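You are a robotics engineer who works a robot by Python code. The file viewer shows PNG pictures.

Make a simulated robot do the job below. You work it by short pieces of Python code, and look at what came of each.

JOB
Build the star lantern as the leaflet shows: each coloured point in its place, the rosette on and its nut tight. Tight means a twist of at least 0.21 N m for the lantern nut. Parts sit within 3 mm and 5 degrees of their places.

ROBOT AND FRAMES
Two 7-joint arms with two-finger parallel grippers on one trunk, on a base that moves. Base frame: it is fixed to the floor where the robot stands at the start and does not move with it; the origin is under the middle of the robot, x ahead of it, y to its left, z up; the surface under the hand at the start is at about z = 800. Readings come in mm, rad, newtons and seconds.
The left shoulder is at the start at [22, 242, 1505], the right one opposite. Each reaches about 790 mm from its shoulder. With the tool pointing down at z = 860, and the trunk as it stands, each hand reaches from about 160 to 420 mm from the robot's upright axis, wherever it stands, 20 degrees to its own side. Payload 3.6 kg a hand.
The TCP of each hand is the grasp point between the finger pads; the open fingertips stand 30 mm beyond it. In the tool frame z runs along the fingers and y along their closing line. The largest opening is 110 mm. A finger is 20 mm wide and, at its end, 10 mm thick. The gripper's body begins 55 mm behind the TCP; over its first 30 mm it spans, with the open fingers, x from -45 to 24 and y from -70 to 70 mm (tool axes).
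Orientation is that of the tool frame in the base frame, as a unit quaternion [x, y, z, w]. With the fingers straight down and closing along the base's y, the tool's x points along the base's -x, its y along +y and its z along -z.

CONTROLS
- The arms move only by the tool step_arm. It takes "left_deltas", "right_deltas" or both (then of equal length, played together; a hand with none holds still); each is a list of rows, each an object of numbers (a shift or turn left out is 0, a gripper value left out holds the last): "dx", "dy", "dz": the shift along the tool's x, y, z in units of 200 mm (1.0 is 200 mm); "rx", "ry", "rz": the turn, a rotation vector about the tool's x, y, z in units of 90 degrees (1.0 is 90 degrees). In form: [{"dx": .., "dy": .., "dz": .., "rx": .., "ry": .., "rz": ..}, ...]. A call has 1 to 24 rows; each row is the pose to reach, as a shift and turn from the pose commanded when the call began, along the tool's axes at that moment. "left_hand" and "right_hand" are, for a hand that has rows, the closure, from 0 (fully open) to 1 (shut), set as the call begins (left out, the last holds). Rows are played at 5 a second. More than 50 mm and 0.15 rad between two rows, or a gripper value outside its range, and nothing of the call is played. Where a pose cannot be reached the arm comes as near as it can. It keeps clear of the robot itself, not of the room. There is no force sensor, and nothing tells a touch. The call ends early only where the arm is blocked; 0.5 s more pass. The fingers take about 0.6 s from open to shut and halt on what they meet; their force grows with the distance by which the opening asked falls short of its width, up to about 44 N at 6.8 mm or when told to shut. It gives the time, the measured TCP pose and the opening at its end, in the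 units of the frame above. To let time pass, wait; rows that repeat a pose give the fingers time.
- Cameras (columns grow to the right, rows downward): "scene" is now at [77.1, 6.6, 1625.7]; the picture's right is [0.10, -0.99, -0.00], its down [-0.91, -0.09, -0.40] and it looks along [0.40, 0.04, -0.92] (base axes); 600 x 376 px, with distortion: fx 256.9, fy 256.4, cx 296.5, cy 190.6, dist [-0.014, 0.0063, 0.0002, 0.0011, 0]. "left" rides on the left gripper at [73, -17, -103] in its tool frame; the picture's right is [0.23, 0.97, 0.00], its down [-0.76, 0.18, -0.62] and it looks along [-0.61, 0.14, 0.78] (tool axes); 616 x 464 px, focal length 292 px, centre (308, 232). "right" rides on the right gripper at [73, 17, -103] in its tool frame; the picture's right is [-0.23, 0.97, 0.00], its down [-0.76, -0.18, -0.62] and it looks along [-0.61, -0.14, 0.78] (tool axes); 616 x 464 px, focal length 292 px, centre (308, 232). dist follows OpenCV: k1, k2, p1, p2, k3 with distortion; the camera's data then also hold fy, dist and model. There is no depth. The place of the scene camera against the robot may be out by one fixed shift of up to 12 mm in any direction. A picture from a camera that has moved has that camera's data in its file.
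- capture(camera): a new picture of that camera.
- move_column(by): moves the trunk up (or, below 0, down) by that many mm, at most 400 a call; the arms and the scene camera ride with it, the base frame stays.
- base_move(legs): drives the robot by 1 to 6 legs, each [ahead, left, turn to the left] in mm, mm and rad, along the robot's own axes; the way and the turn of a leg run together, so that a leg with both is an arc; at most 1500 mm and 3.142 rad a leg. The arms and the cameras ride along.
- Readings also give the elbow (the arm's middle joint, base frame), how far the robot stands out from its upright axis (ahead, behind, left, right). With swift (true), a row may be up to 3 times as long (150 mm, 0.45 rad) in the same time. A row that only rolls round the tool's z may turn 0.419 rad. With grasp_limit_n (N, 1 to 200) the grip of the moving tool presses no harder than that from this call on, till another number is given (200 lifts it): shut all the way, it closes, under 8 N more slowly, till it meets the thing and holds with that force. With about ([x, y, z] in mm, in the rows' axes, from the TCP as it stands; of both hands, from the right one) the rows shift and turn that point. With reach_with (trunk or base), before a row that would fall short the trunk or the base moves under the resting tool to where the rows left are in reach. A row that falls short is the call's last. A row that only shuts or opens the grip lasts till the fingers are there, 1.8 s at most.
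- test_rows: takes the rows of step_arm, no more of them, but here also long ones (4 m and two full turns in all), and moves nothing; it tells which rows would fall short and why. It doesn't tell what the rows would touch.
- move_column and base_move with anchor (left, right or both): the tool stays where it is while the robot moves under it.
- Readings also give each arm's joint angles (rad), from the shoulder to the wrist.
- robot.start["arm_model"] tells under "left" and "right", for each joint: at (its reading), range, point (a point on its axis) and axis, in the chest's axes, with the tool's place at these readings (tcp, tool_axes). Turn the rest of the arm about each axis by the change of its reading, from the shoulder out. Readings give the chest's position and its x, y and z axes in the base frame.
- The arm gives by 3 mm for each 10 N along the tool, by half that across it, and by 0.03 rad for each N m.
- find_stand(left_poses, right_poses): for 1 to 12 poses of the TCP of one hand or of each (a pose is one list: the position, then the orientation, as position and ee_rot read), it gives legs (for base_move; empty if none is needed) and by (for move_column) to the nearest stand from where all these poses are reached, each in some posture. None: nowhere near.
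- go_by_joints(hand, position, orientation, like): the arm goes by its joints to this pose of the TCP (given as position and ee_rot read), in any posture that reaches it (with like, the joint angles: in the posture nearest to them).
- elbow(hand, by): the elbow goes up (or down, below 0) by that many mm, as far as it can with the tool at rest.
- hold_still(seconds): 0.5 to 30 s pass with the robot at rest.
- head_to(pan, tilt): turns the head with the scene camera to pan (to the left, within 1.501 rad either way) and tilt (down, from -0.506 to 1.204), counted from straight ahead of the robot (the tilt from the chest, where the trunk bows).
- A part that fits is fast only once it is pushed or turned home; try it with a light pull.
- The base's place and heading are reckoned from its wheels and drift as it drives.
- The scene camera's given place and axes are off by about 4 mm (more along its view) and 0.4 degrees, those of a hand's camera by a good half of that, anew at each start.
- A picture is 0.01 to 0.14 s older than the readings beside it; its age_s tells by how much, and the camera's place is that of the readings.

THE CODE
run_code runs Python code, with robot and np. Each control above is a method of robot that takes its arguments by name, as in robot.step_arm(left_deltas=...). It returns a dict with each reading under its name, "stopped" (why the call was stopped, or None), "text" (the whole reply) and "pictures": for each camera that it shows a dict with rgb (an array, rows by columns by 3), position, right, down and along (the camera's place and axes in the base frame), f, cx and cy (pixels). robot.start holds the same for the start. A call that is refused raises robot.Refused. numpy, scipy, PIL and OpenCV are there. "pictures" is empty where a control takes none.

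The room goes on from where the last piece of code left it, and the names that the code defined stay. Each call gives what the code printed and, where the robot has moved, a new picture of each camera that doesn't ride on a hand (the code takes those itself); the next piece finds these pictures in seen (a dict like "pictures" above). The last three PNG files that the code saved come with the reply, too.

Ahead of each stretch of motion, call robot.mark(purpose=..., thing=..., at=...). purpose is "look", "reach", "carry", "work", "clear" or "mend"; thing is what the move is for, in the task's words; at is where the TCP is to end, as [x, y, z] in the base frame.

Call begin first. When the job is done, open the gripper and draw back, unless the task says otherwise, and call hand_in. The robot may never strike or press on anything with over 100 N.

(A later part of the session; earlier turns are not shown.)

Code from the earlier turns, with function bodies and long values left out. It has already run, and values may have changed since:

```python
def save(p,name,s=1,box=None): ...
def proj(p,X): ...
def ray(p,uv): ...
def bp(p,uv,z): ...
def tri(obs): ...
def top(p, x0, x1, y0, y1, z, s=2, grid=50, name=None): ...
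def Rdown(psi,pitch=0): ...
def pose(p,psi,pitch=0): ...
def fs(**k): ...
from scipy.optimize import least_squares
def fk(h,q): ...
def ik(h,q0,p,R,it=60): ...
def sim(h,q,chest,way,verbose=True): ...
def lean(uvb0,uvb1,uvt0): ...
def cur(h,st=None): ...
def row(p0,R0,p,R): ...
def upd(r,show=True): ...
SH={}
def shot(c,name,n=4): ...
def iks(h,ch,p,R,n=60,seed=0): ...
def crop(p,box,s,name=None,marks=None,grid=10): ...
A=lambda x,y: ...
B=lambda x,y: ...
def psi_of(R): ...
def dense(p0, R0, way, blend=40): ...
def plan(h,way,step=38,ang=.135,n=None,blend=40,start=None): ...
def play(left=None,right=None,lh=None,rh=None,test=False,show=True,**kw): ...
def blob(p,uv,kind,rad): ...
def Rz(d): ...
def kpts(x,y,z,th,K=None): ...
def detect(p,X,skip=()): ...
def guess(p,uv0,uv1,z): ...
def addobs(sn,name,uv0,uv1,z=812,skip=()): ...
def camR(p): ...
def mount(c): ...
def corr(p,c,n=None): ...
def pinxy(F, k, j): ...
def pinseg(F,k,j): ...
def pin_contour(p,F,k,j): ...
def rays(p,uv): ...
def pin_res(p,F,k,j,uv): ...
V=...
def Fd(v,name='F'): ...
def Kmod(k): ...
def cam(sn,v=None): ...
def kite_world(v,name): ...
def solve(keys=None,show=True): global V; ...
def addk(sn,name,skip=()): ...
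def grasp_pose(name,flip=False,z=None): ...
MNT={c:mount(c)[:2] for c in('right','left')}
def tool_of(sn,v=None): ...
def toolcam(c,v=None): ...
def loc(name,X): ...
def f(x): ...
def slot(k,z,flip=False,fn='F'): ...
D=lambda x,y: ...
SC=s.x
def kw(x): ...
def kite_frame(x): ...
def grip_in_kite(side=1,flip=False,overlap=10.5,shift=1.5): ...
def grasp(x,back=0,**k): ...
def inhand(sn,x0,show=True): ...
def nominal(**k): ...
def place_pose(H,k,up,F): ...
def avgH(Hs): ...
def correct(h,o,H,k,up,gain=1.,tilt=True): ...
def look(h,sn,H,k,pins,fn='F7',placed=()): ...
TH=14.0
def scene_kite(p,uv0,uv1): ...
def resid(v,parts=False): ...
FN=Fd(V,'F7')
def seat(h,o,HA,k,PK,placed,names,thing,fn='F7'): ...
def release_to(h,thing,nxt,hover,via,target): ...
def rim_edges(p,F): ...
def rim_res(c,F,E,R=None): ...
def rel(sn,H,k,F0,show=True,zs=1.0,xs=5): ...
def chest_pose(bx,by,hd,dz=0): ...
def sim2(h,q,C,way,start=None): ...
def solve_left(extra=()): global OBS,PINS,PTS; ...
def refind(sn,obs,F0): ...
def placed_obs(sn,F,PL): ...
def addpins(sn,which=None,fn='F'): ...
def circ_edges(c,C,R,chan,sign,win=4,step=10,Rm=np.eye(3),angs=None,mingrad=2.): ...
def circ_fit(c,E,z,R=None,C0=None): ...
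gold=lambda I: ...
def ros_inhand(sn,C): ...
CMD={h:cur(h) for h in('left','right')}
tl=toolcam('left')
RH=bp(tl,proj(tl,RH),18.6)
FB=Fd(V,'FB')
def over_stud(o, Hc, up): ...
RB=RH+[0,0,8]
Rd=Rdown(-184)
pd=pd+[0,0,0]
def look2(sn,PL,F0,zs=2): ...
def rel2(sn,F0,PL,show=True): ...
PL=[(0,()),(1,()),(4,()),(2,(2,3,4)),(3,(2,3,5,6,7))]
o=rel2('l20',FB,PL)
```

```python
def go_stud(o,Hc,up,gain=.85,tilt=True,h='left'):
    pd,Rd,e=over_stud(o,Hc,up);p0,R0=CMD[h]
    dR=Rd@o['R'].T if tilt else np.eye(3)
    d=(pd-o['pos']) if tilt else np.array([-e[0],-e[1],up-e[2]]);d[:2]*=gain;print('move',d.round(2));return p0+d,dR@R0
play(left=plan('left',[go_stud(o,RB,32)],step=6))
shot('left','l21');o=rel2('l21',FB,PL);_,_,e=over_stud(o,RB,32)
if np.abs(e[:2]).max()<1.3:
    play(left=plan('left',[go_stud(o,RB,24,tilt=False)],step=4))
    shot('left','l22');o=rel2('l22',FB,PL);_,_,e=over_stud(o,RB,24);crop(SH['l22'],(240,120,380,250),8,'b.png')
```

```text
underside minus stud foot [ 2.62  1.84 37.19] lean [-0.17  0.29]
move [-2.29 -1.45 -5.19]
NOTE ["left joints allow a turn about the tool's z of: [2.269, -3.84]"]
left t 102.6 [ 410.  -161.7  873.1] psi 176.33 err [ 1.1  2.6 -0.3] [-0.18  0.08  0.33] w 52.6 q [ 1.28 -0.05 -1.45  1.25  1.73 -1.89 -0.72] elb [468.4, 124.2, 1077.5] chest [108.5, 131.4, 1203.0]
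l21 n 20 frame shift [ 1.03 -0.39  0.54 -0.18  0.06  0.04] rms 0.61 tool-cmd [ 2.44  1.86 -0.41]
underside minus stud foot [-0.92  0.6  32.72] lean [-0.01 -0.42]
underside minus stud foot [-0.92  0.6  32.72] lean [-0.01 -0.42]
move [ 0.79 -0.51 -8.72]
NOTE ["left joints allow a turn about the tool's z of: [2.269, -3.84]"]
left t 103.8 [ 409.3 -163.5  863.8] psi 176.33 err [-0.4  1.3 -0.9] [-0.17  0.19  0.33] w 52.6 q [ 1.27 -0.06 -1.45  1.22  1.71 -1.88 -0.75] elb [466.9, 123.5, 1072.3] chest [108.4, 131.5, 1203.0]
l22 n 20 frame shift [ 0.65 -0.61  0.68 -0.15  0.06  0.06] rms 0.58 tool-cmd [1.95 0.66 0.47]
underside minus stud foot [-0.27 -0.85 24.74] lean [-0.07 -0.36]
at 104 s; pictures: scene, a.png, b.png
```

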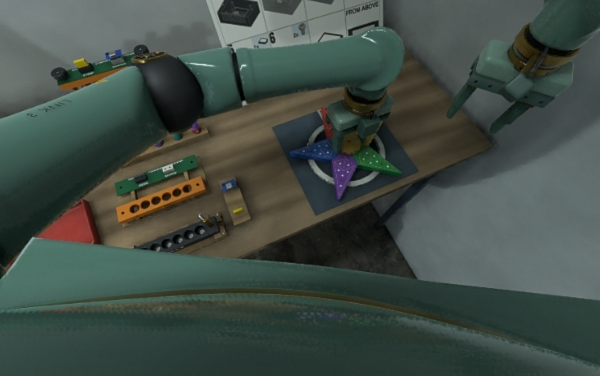

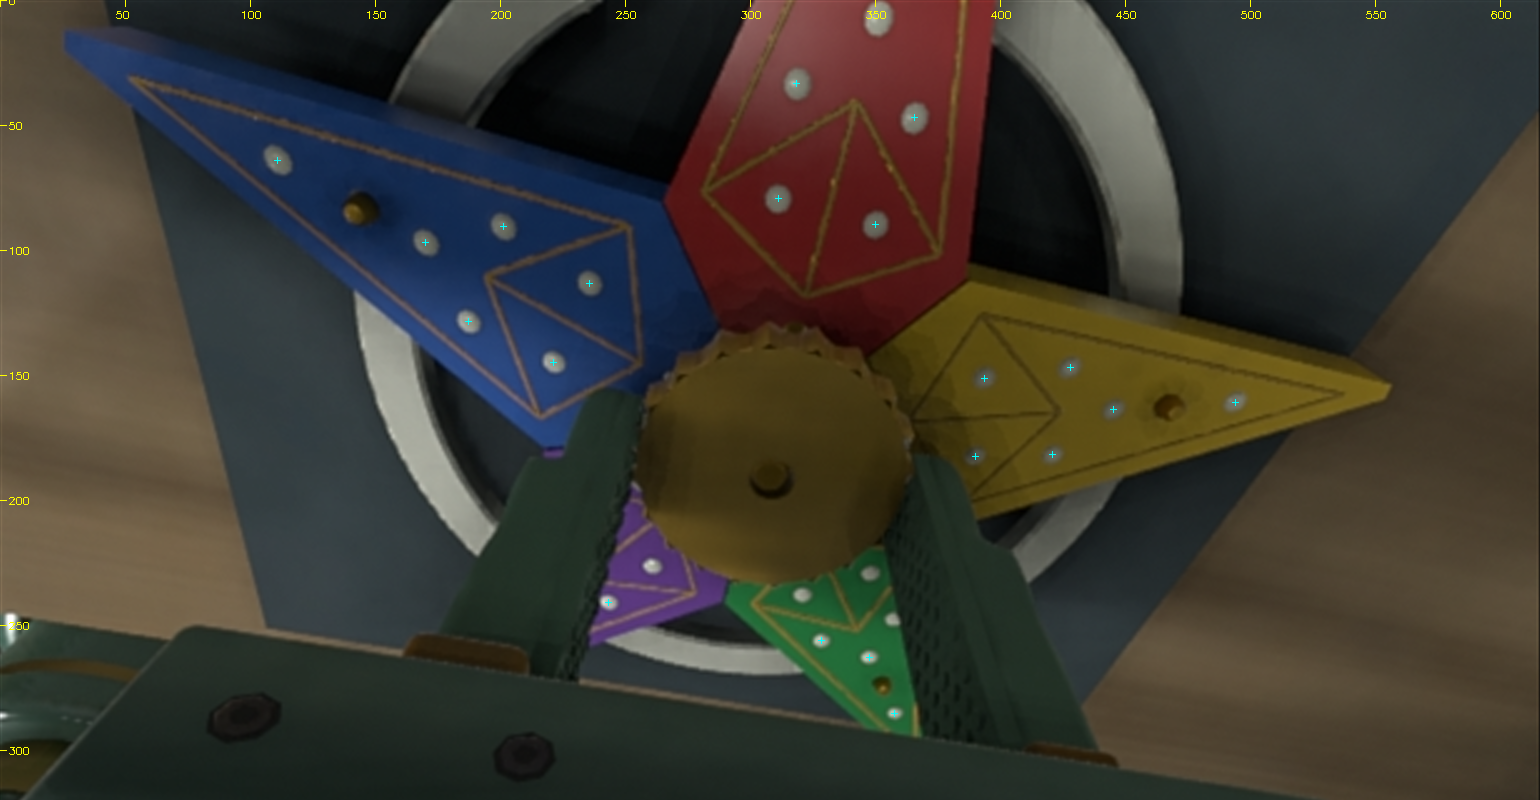

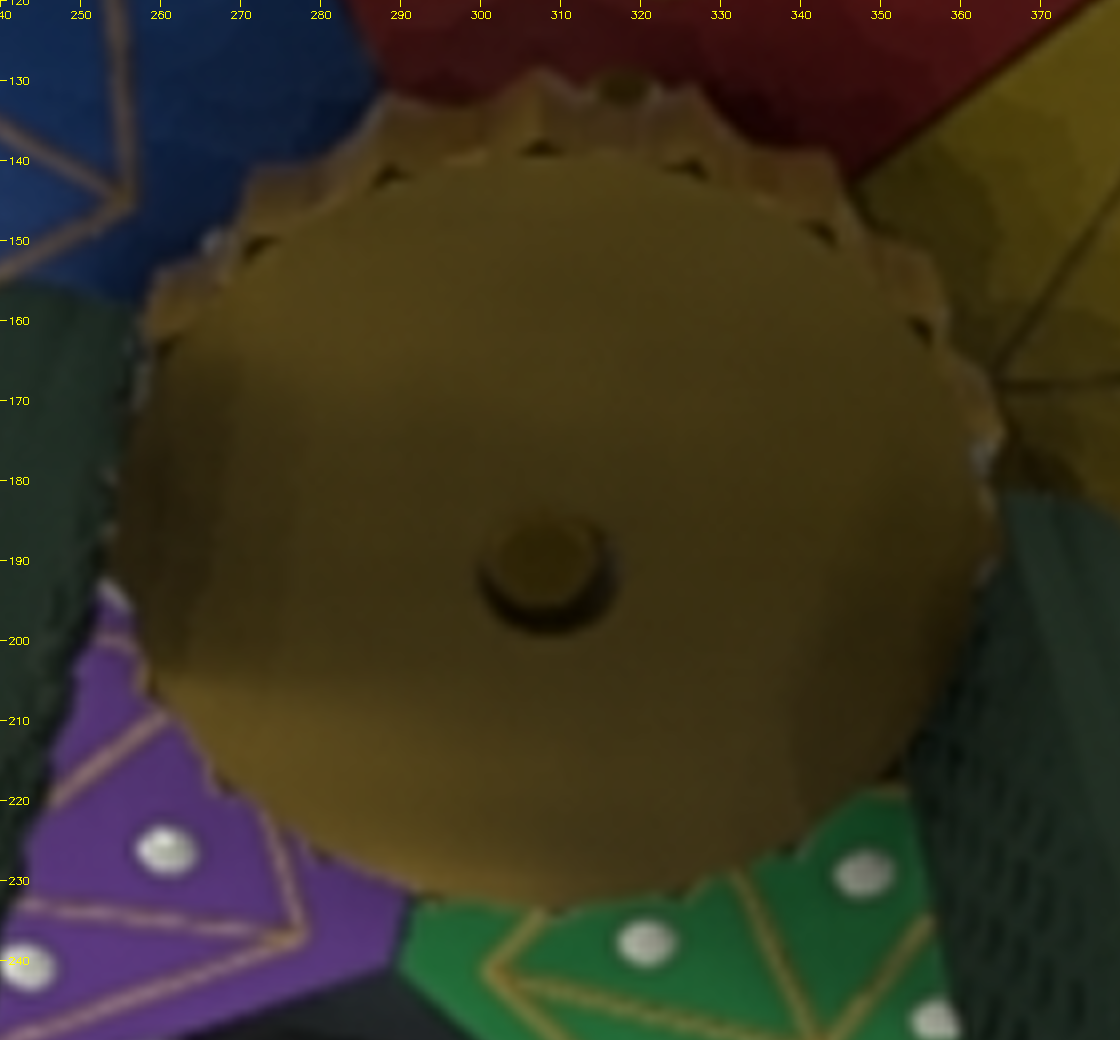

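```python
t=go_stud(o,RB,12,gain=.5,tilt=False)
robot.mark(purpose='carry',thing='rosette',at=list(t[0]))
play(left=plan('left',[t],step=5))
shot('left','l23');o=rel2('l23',FB,PL);_,_,e=over_stud(o,RB,14)
s23=shot('scene','s23');crop(s23,(30,20,270,160),7,'b.png');crop(SH['s33'],(235,0,420,135),9,'c.png');
```

```text
underside minus stud foot [-0.27 -0.85 24.74] lean [-0.07 -0.36]
move [  0.14   0.43 -12.74]
NOTE ["left joints allow a turn about the tool's z of: [2.094, -3.84]"]
left t 104.8 [ 409.6 -164.1  853.1] psi 176.22 err [-0.2  0.2  1.1] [-0.06  0.07  0.22] w 52.6 q [ 1.25 -0.07 -1.45  1.19  1.68 -1.86 -0.77] elb [461.3, 120.0, 1070.0] chest [108.4, 131.7, 1203.1]
l23 n 19 frame shift [-0.17 -0.27  1.31 -0.08 -0.    0.08] rms 0.6 tool-cmd [0.41 0.31 3.07]
underside minus stud foot [-0.78 -1.04 13.97] lean [ 0.1 -0.2]
at 105 s; pictures: scene, a.png, b.png, c.png
```

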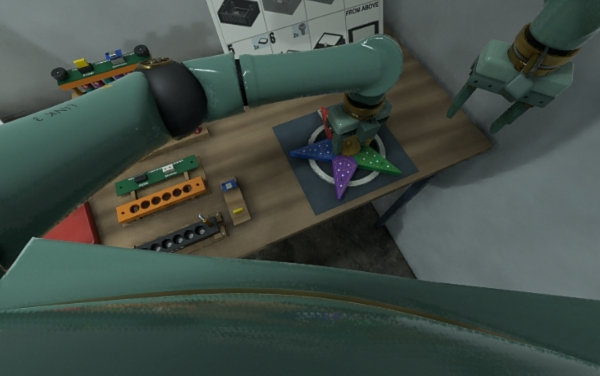

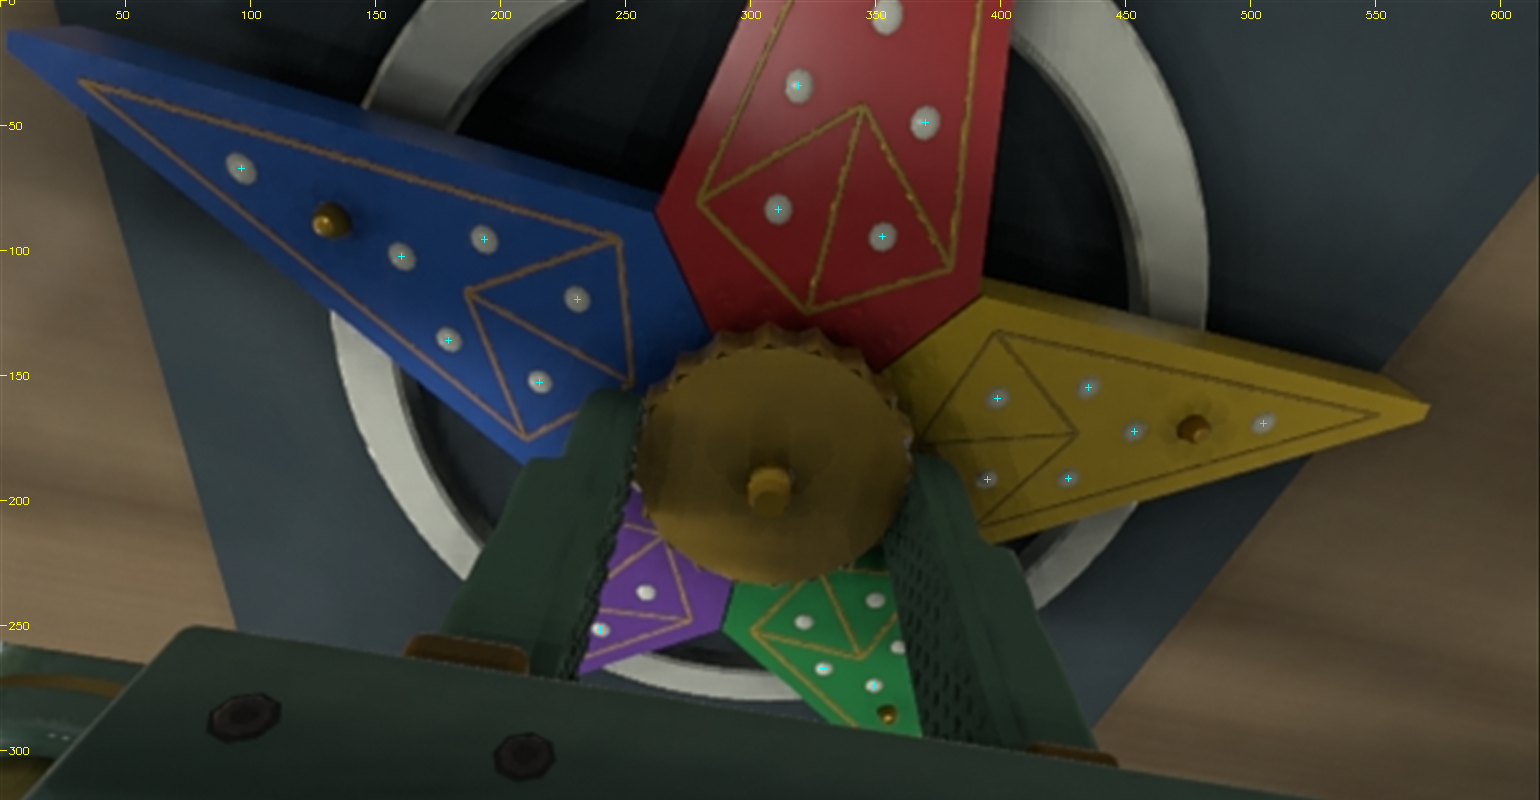

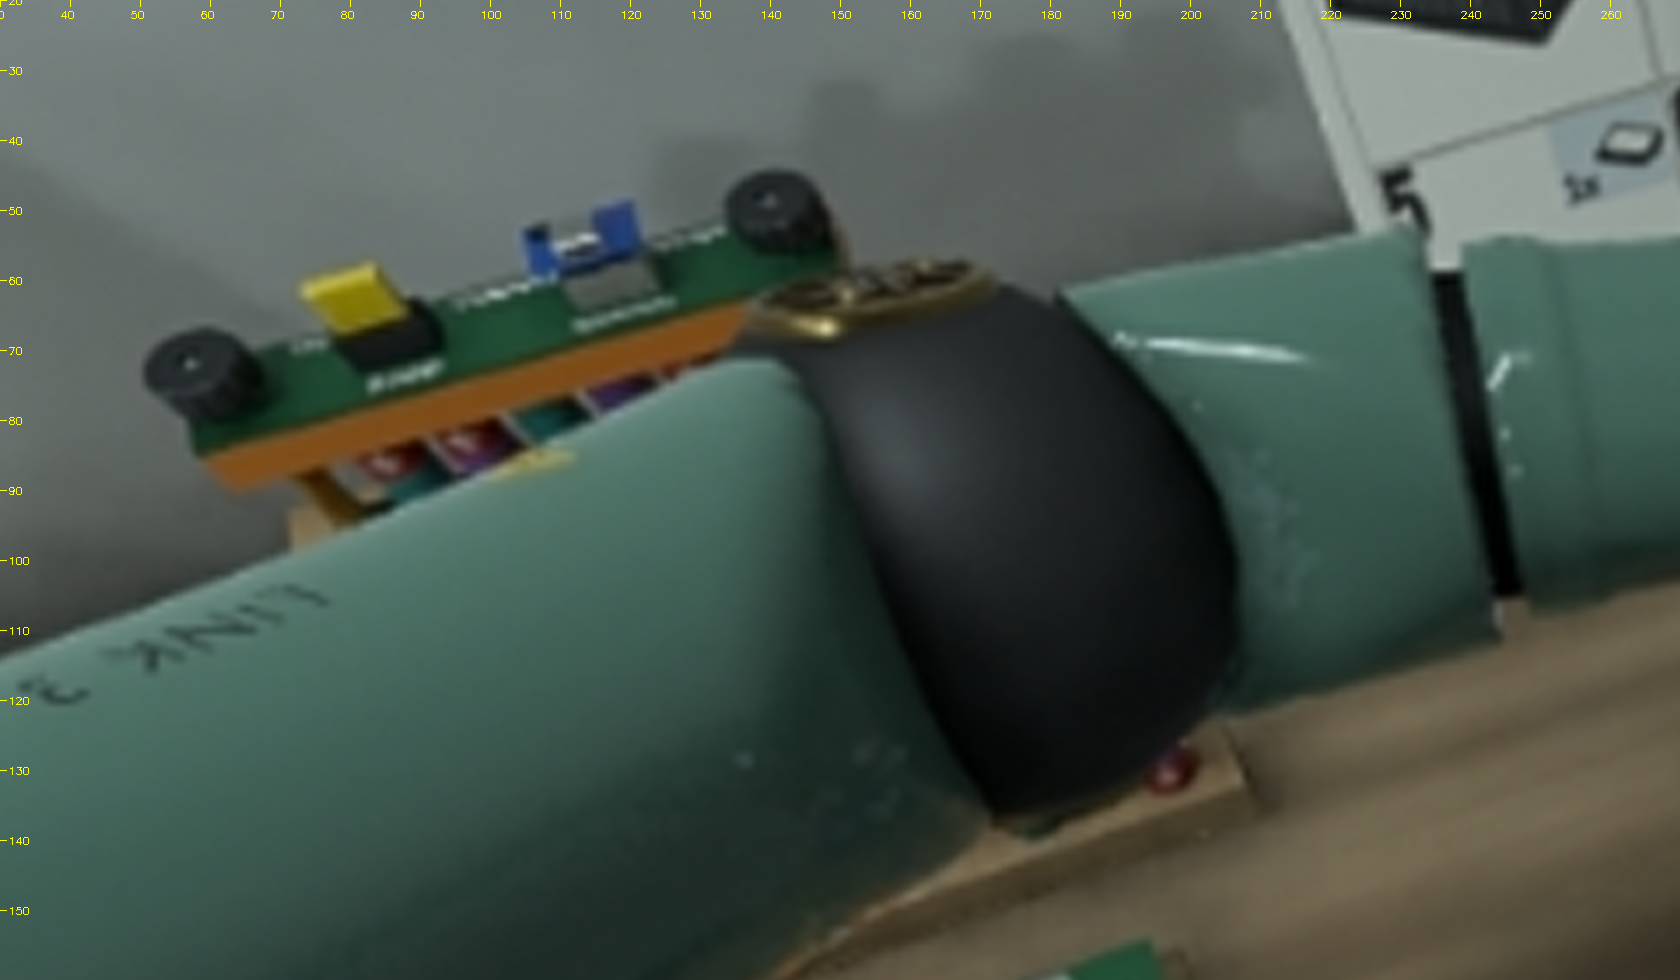

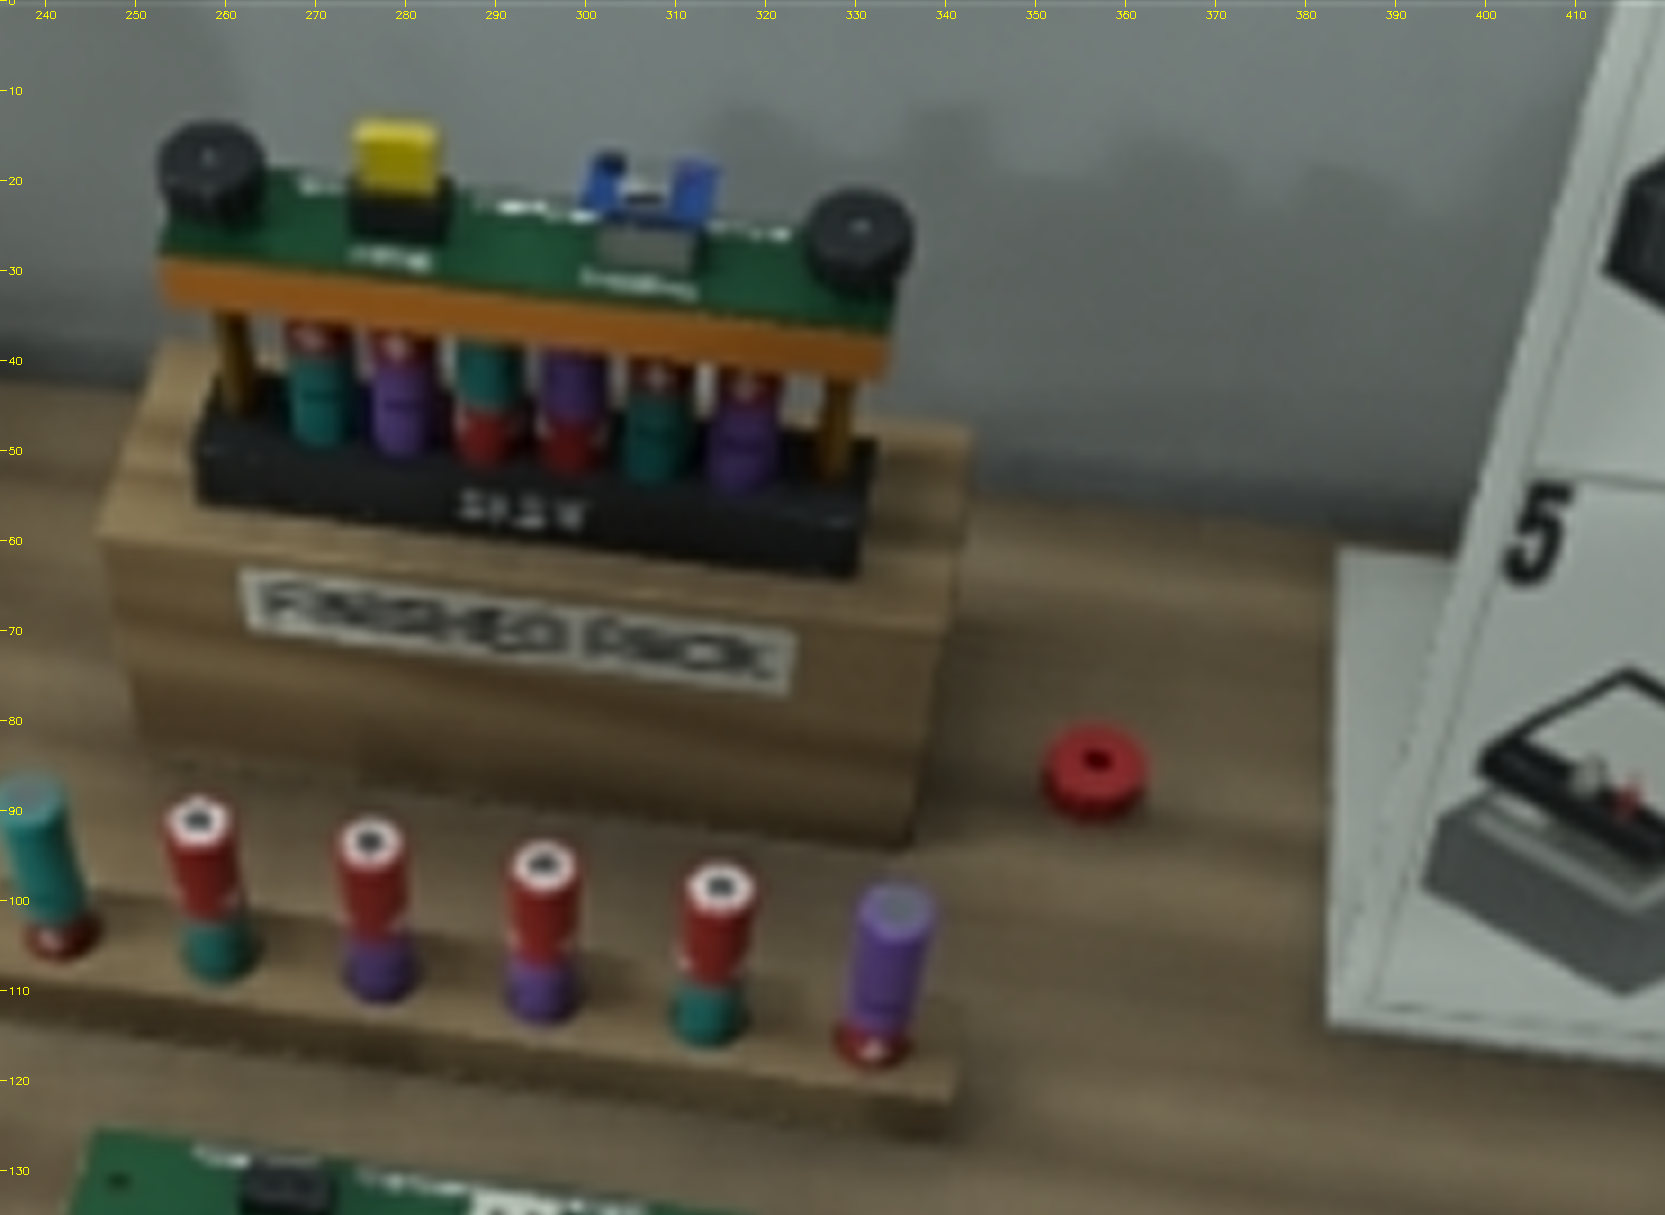

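```python
cs=corr(SH['s33'],SC)
def atx(uv,x): d=ray(cs,uv);return cs['position']+d*(x-cs['position'][0])/d[0]
a=bp(cs,(336,94.3),803.6);b=atx((340,70),a[0]);c=bp(cs,(343,48),b[2]);d=bp(cs,(330,64),b[2]);e=atx((333.5,36.5),d[0]);f=atx((330.5,25),d[0]+16)
print('stand',a.round(),b.round(),c.round(),'pack',d.round(),e.round(),f.round())
print('leaflet',bp(cs,(382.3,113.5),803.6).round(),bp(cs,(383.5,61),803.6).round(),atx((413.5,0),765).round(),'nut',bp(cs,(356.8,84.3),815).round(1),bp(cs,(351,85),815).round(1),bp(cs,(362.4,85),815).round(1))
print('back wall',bp(cs,(365,58),803.6).round())
# hand camera's size, from the scene picture
c23=corr(SH['s23'],SC);pr,Rr=cur('right')
pts=[pr+Rr@np.array(v) for v in [(73,17,-103),(24,70,-55),(24,-70,-55),(-45,70,-55),(-45,-70,-55),(0,0,-135)]]
c33=corr(SH['s33'],SC);p3,R3=SH['r33']['tcp'],SH['r33']['R']
pts=[p3+R3@np.array(v) for v in [(73,17,-103),(24,70,-55),(24,-70,-55),(-45,70,-55),(-45,-70,-55),(0,0,-135)]]
crop(SH['s33'],(430,0,600,140),8,'a.png',[proj(c33,p) for p in pts]);
```

```text
stand [710. 119. 804.] [710. 120. 881.] [787. 116. 881.] pack [728. 145. 881.] [728. 145. 950.] [744. 155. 964.]
leaflet [659.  -1. 804.] [850.  -9. 804.] [ 765.   -2. 1011.] nut [739.6  66.9 815. ] [735.4  82.  815. ] [738.7  52.3 815. ]
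back wall [856.  43. 804.]
at 105 s; pictures: a.png
```

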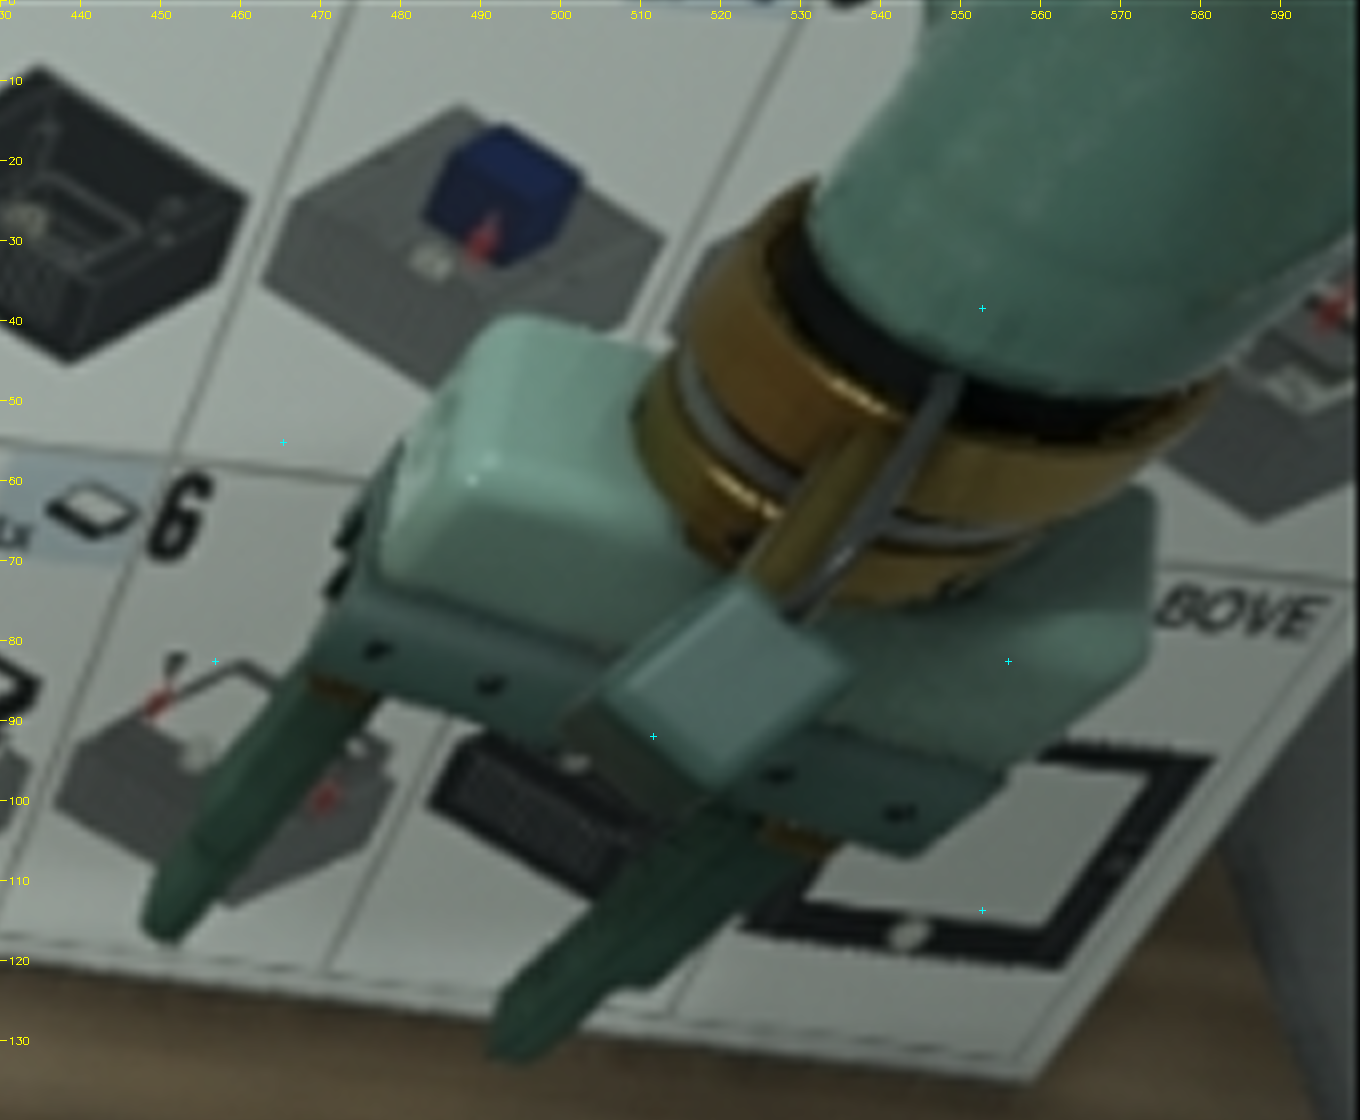

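```python
p0,R0=CMD['left']
robot.mark(purpose='clear',thing='rosette',at=list(p0+[0,0,55]))
play(left=[(p0+[0,0,2.5],R0)],lh=0.40,show=False)
shot('left','l24')
NUT=np.array([737.5,64.,0])
robot.mark(purpose='reach',thing='lantern nut',at=[737.5,64,831])
pl=plan('left',[(p0+[0,0,60],R0),([620,20,945],Rdown(-85)),([712,62,925],Rdown(-65))],blend=35);t=play(left=pl+[(np.array([738,65,830.]),Rdown(-65))],test=True);print(len(pl),t);assert 'every row' in t
play(left=pl,lh=0.42)
shot('left','l25');save(SH['l25'],'a.png',2.5,(0,0,616,320));save(SH['l24'],'b.png',2.5,(0,0,616,320))
```

```text
NOTE ["left joints allow a turn about the tool's z of: [2.094, -3.84]"]
18 every row is in reach
NOTE ["left joints allow a turn about the tool's z of: [3.665, -2.793]"]
left t 109.6 [711.2  62.5 923.6] psi -65.09 err [-0.8  0.5 -1.4] [-0.19  0.12 -0.09] w 63.5 q [ 1.48  0.66 -1.47  1.22  1.97 -1.78  0.57] elb [567.0, 312.8, 1143.7] chest [108.7, 131.6, 1203.0]
at 110 s; pictures: scene, a.png, b.png
```

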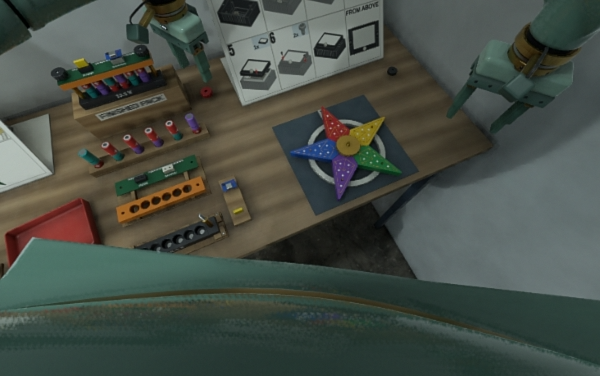

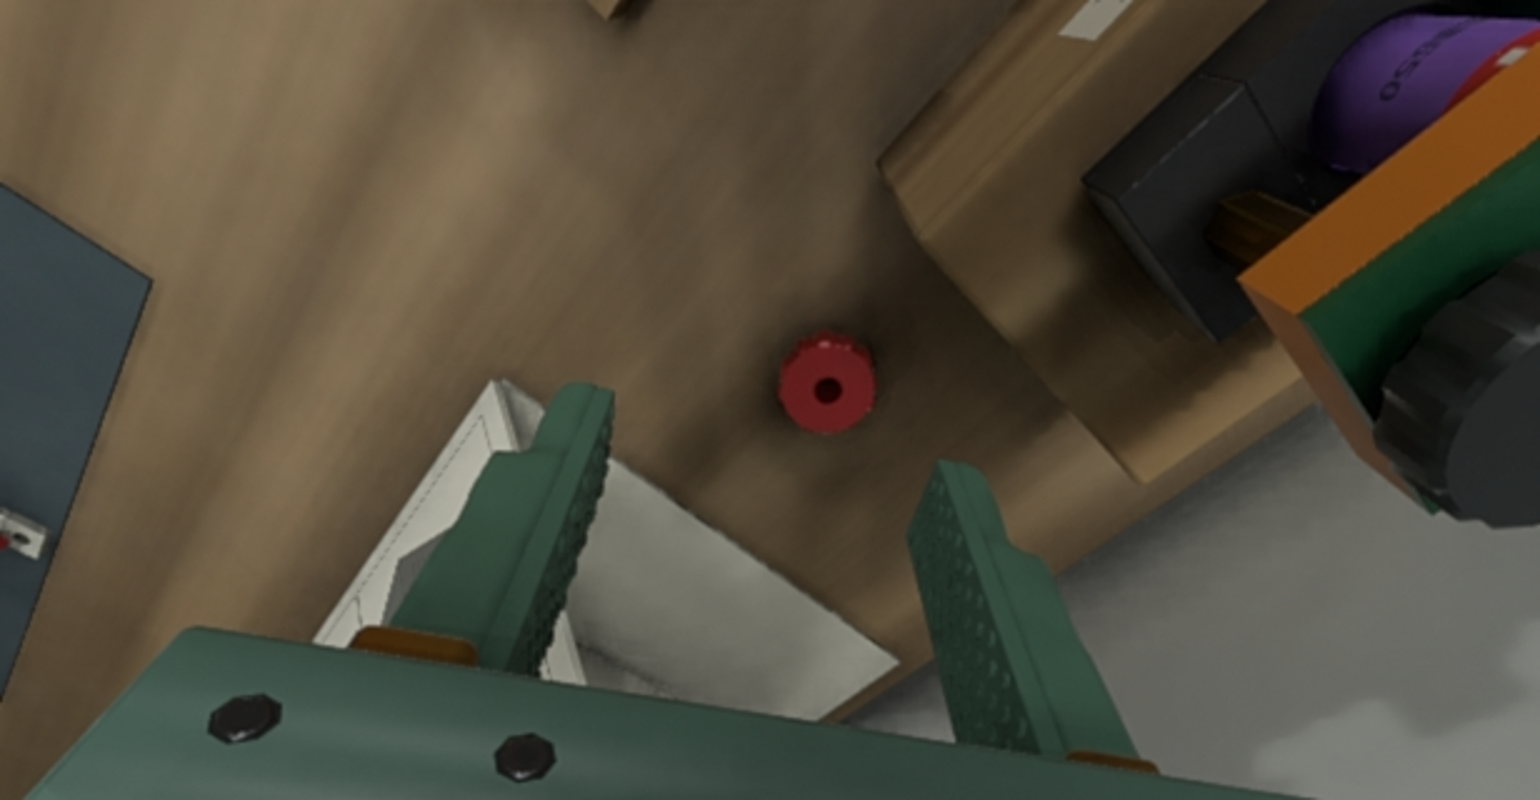

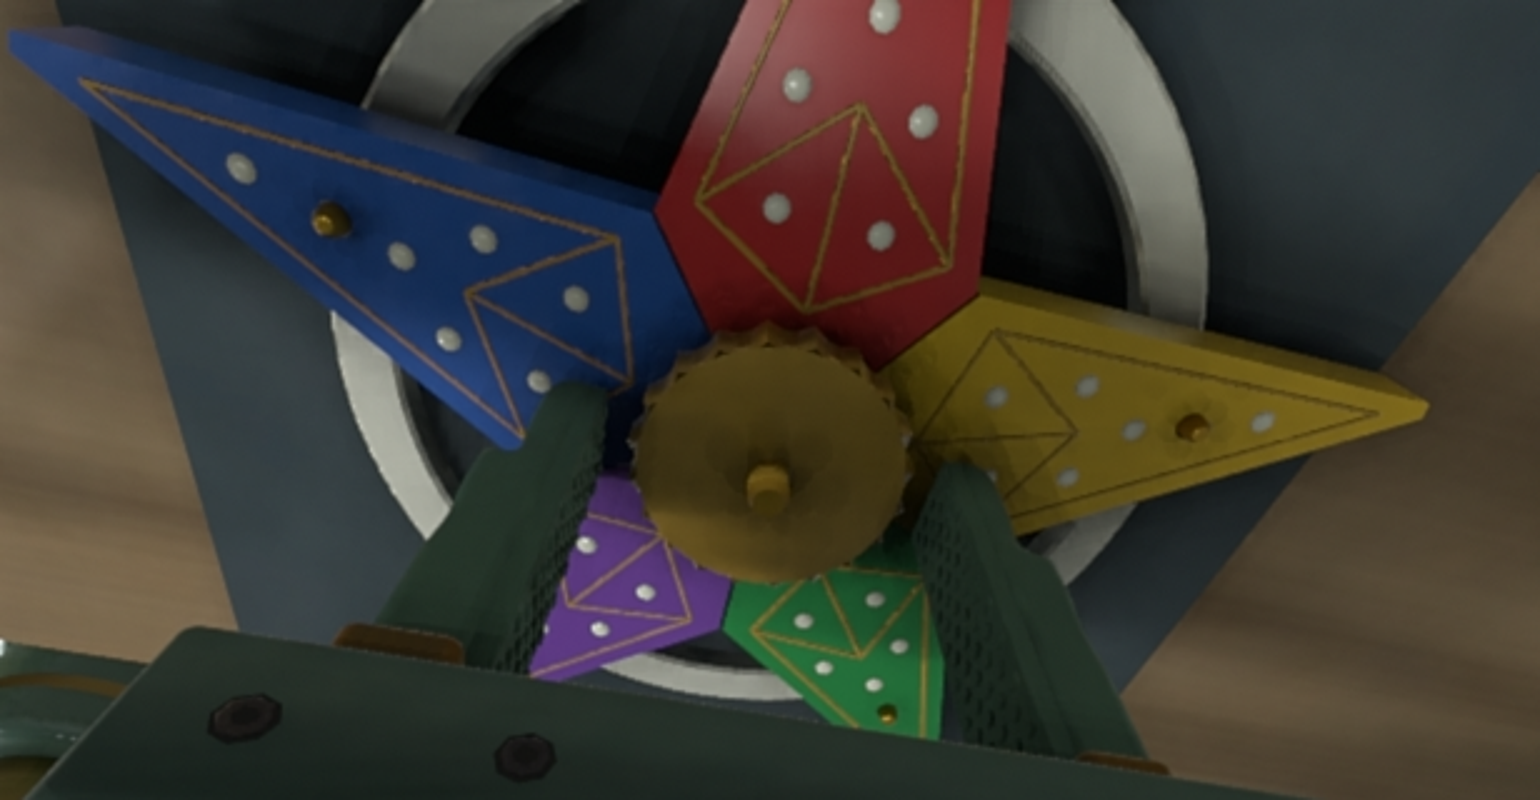

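```python
c=corr(SH['l25'],V['left']);red=lambda I:I[...,0]-I[...,1]
NZ=815.
C=bp(c,(331,156),NZ);E0=circ_edges(c,C,4,red,1,win=3,step=15);print(C,circ_fit(c,E0,NZ))
E1=circ_edges(c,C,14.5,red,-1,win=3,step=6);print(circ_fit(c,E1,NZ))
for n,uv,z in[('stand foot',(878,163),804),('stand top',(922,243),881),('stand back',(1143,483),881),('black foot',(1083,183),881),('orange low',(1240,278),938),('orange top',(1297,315),950),('pcb back',(1437,512),950),('knob',(1378,440),955),('leaflet',(495,381),804),('leaflet back',(898,661),804),('leaflet edge',(585,685),870)]: print(n,bp(c,np.array(uv)/2.5,z).round())
crop(c,(300,120,365,185),14,'a.png',list(E0)+list(E1));
```

```text
[737.19533853  54.15576588 815.        ] (array([736.85001041,  54.14483584,   4.02751574]), np.float64(0.03242086705703073))
(array([736.45858881,  54.49145506,  14.97049631]), np.float64(0.1858458094439488))
stand foot [709. 109. 804.]
stand top [709. 108. 881.]
stand back [788. 103. 881.]
black foot [725. 133. 881.]
orange low [725. 133. 938.]
orange top [725. 133. 950.]
pcb back [764. 131. 950.]
knob [742. 131. 955.]
leaflet [654. -14. 804.]
leaflet back [847. -25. 804.]
leaflet edge [723. -52. 870.]
at 110 s; pictures: a.png
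```

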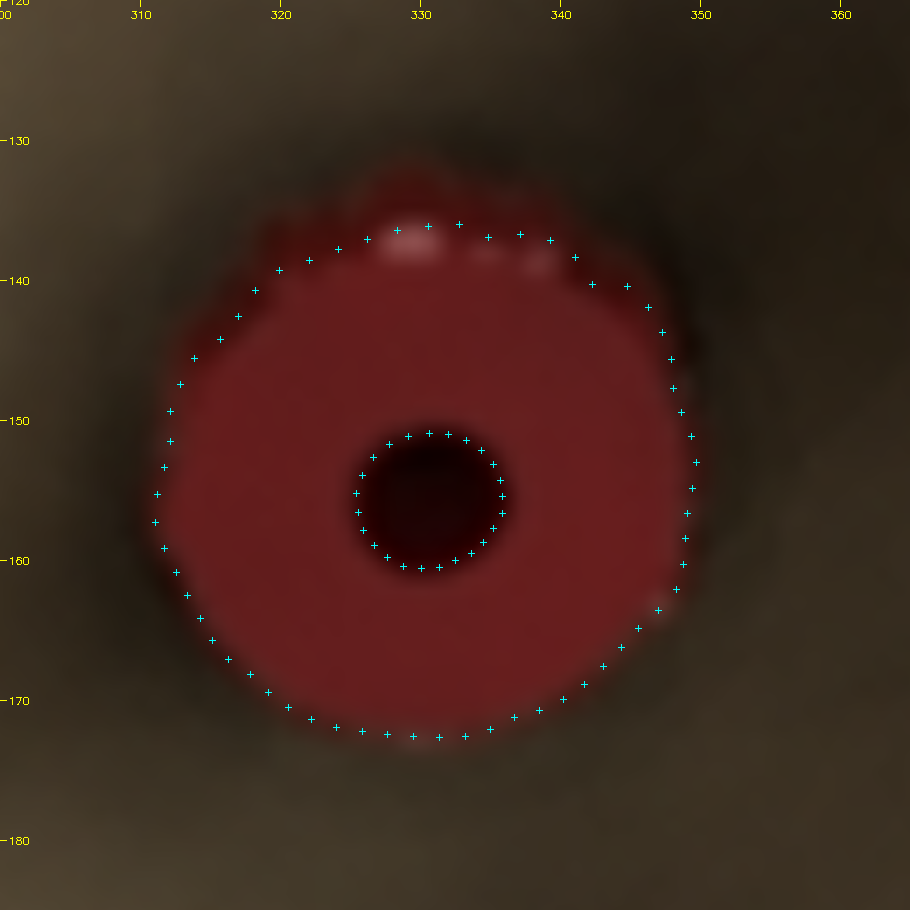

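```python
Rn=Rdown(-68);FC=np.array([.2,-.6,0])
h=np.array([736.9,54.1,864])-Rn@FC
play(left=plan('left',[(h+[0,0,28],Rn),(h,Rn)],step=22,blend=18),lh=0.56)
shot('left','l26');c=corr(SH['l26'],V['left'])
for sn in('l25','l26'):
  c=corr(SH[sn],V['left'])
  for z in(813,815,817):
    b=blob(c,proj(c,[736.9,54.1,z]),'hole',8 if sn=='l26' else 5);C=bp(c,b[0],z);E0=circ_edges(c,C,4,red,1,win=3,step=15);print(sn,z,circ_fit(c,E0,z))
crop(c,(260,110,360,200),11,'a.png',list(E0));save(SH['l26'],'b.png',2)
```

```text
NOTE ["left joints allow a turn about the tool's z of: [3.316, -2.793]"]
left t 111.2 [736.5  53.4 863.5] psi -67.98 err [-1.  -0.7 -0.5] [-0.13  0.22  0.02] w 48.6 q [ 1.38  0.52 -1.44  0.91  1.86 -1.65  0.3 ] elb [559.0, 274.8, 1114.9] chest [108.6, 131.6, 1203.0]
l25 813 (array([737.52878214,  53.52603871,   4.0599849 ]), np.float64(0.045713617915871474))
l25 815 (array([736.8547434 ,  54.13831612,   4.02220569]), np.float64(0.047158854926509175))
l25 817 (array([736.1802904 ,  54.75101755,   3.98480847]), np.float64(0.04318165136392582))
l26 813 (array([738.33450732,  53.96577022,   4.23203486]), np.float64(0.03283761903537341))
l26 815 (array([737.77520255,  54.73933266,   4.17847205]), np.float64(0.033507994860402235))
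l26 817 (array([737.21964135,  55.51358018,   4.12280994]), np.float64(0.031138471073196783))
at 111 s; pictures: scene, a.png, b.png
```

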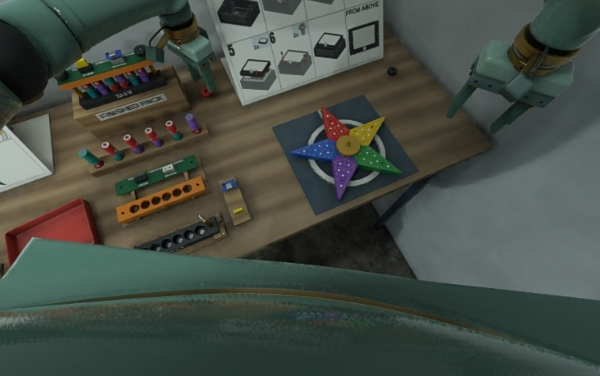

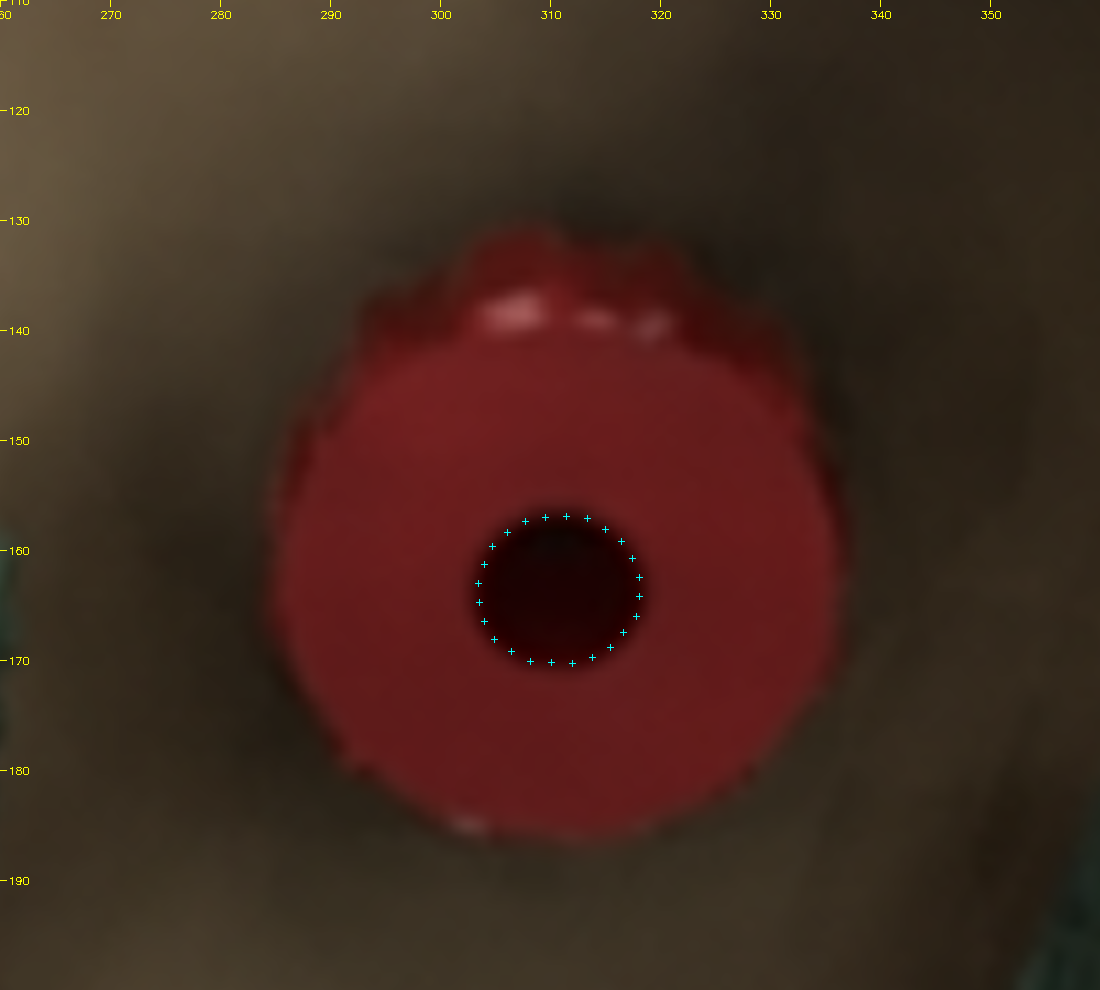

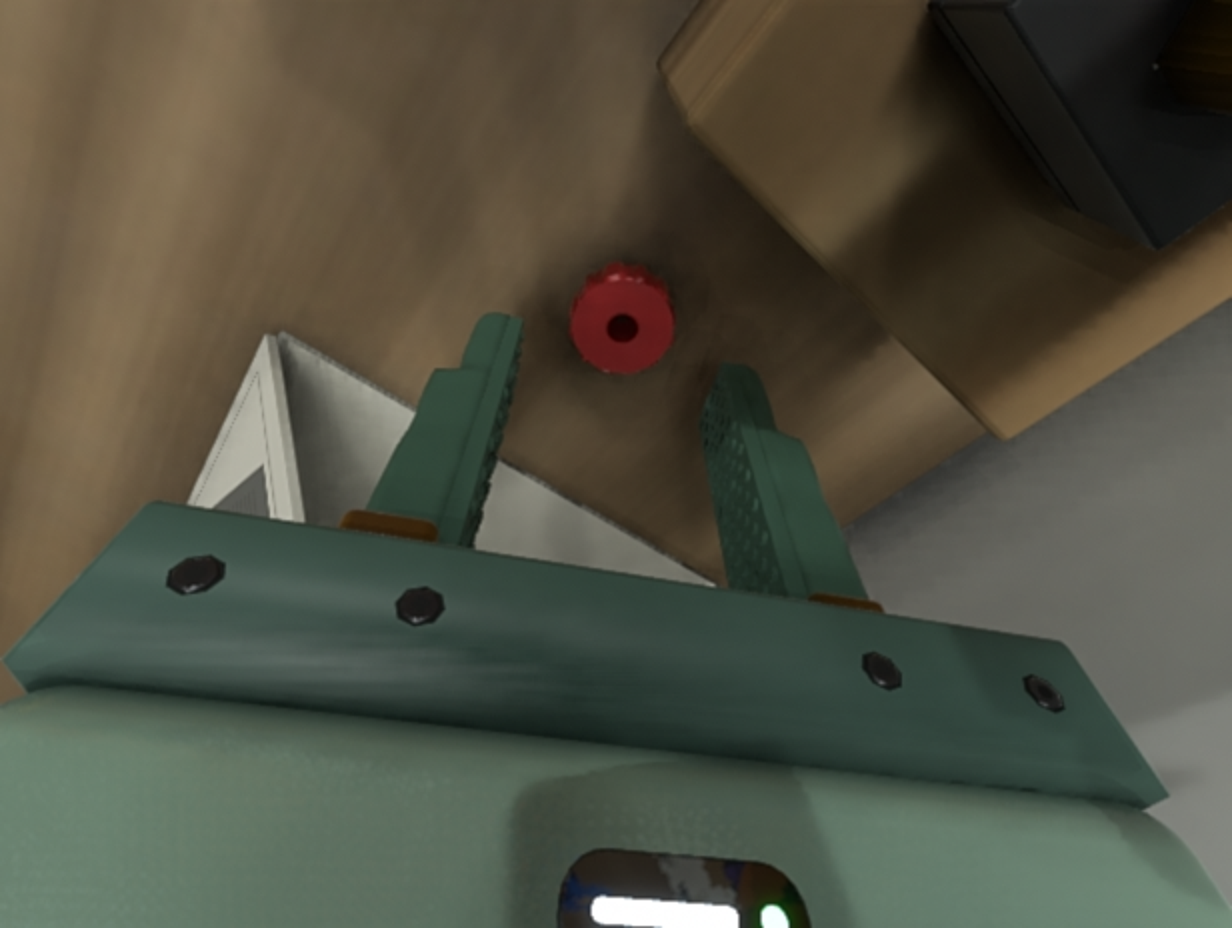

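```python
g=(np.array([737.3,54.9,831.5])-Rn@FC+[.5,.3,0],Rn)
robot.mark(purpose='reach',thing='lantern nut',at=list(g[0]))
play(left=plan('left',[g],step=13),lh=0.6)
def nut_inhand(sn,C):
    tl=toolcam('left');tl['rgb']=SH[sn]['rgb'];b=blob(tl,proj(tl,C),'hole',9);C=bp(tl,b[0],C[2])
    E0=circ_edges(tl,C,4.1,red,1,win=3,step=15);x,e=circ_fit(tl,E0,C[2]);print(sn,'hole',x.round(2),round(e,3),'px',proj(tl,[x[0],x[1],C[2]]).round(2))
    crop(tl,(250,130,370,240),9,'a.png',list(E0));return np.array([x[0],x[1],C[2]])
shot('left','l27');NH=nut_inhand('l27',np.array([0,-.6,15.5]));print(tool_of('l27')[0])
```

```text
NOTE ["left joints allow a turn about the tool's z of: [3.142, -2.793]"]
left t 112.2 [739.2  53.7 832.6] psi -68.08 err [ 0.8 -1.5  1.1] [-0.06  0.32 -0.08] w 44.5 q [ 1.33  0.48 -1.42  0.81  1.82 -1.58  0.21] elb [552.9, 261.5, 1098.2] chest [108.7, 131.5, 1203.0]
l27 hole [ 0.69 -2.    4.19] 0.047 px [305.53 193.51]
[738.55641977  56.03068075 831.07002873]
at 112 s; pictures: scene, a.png
```

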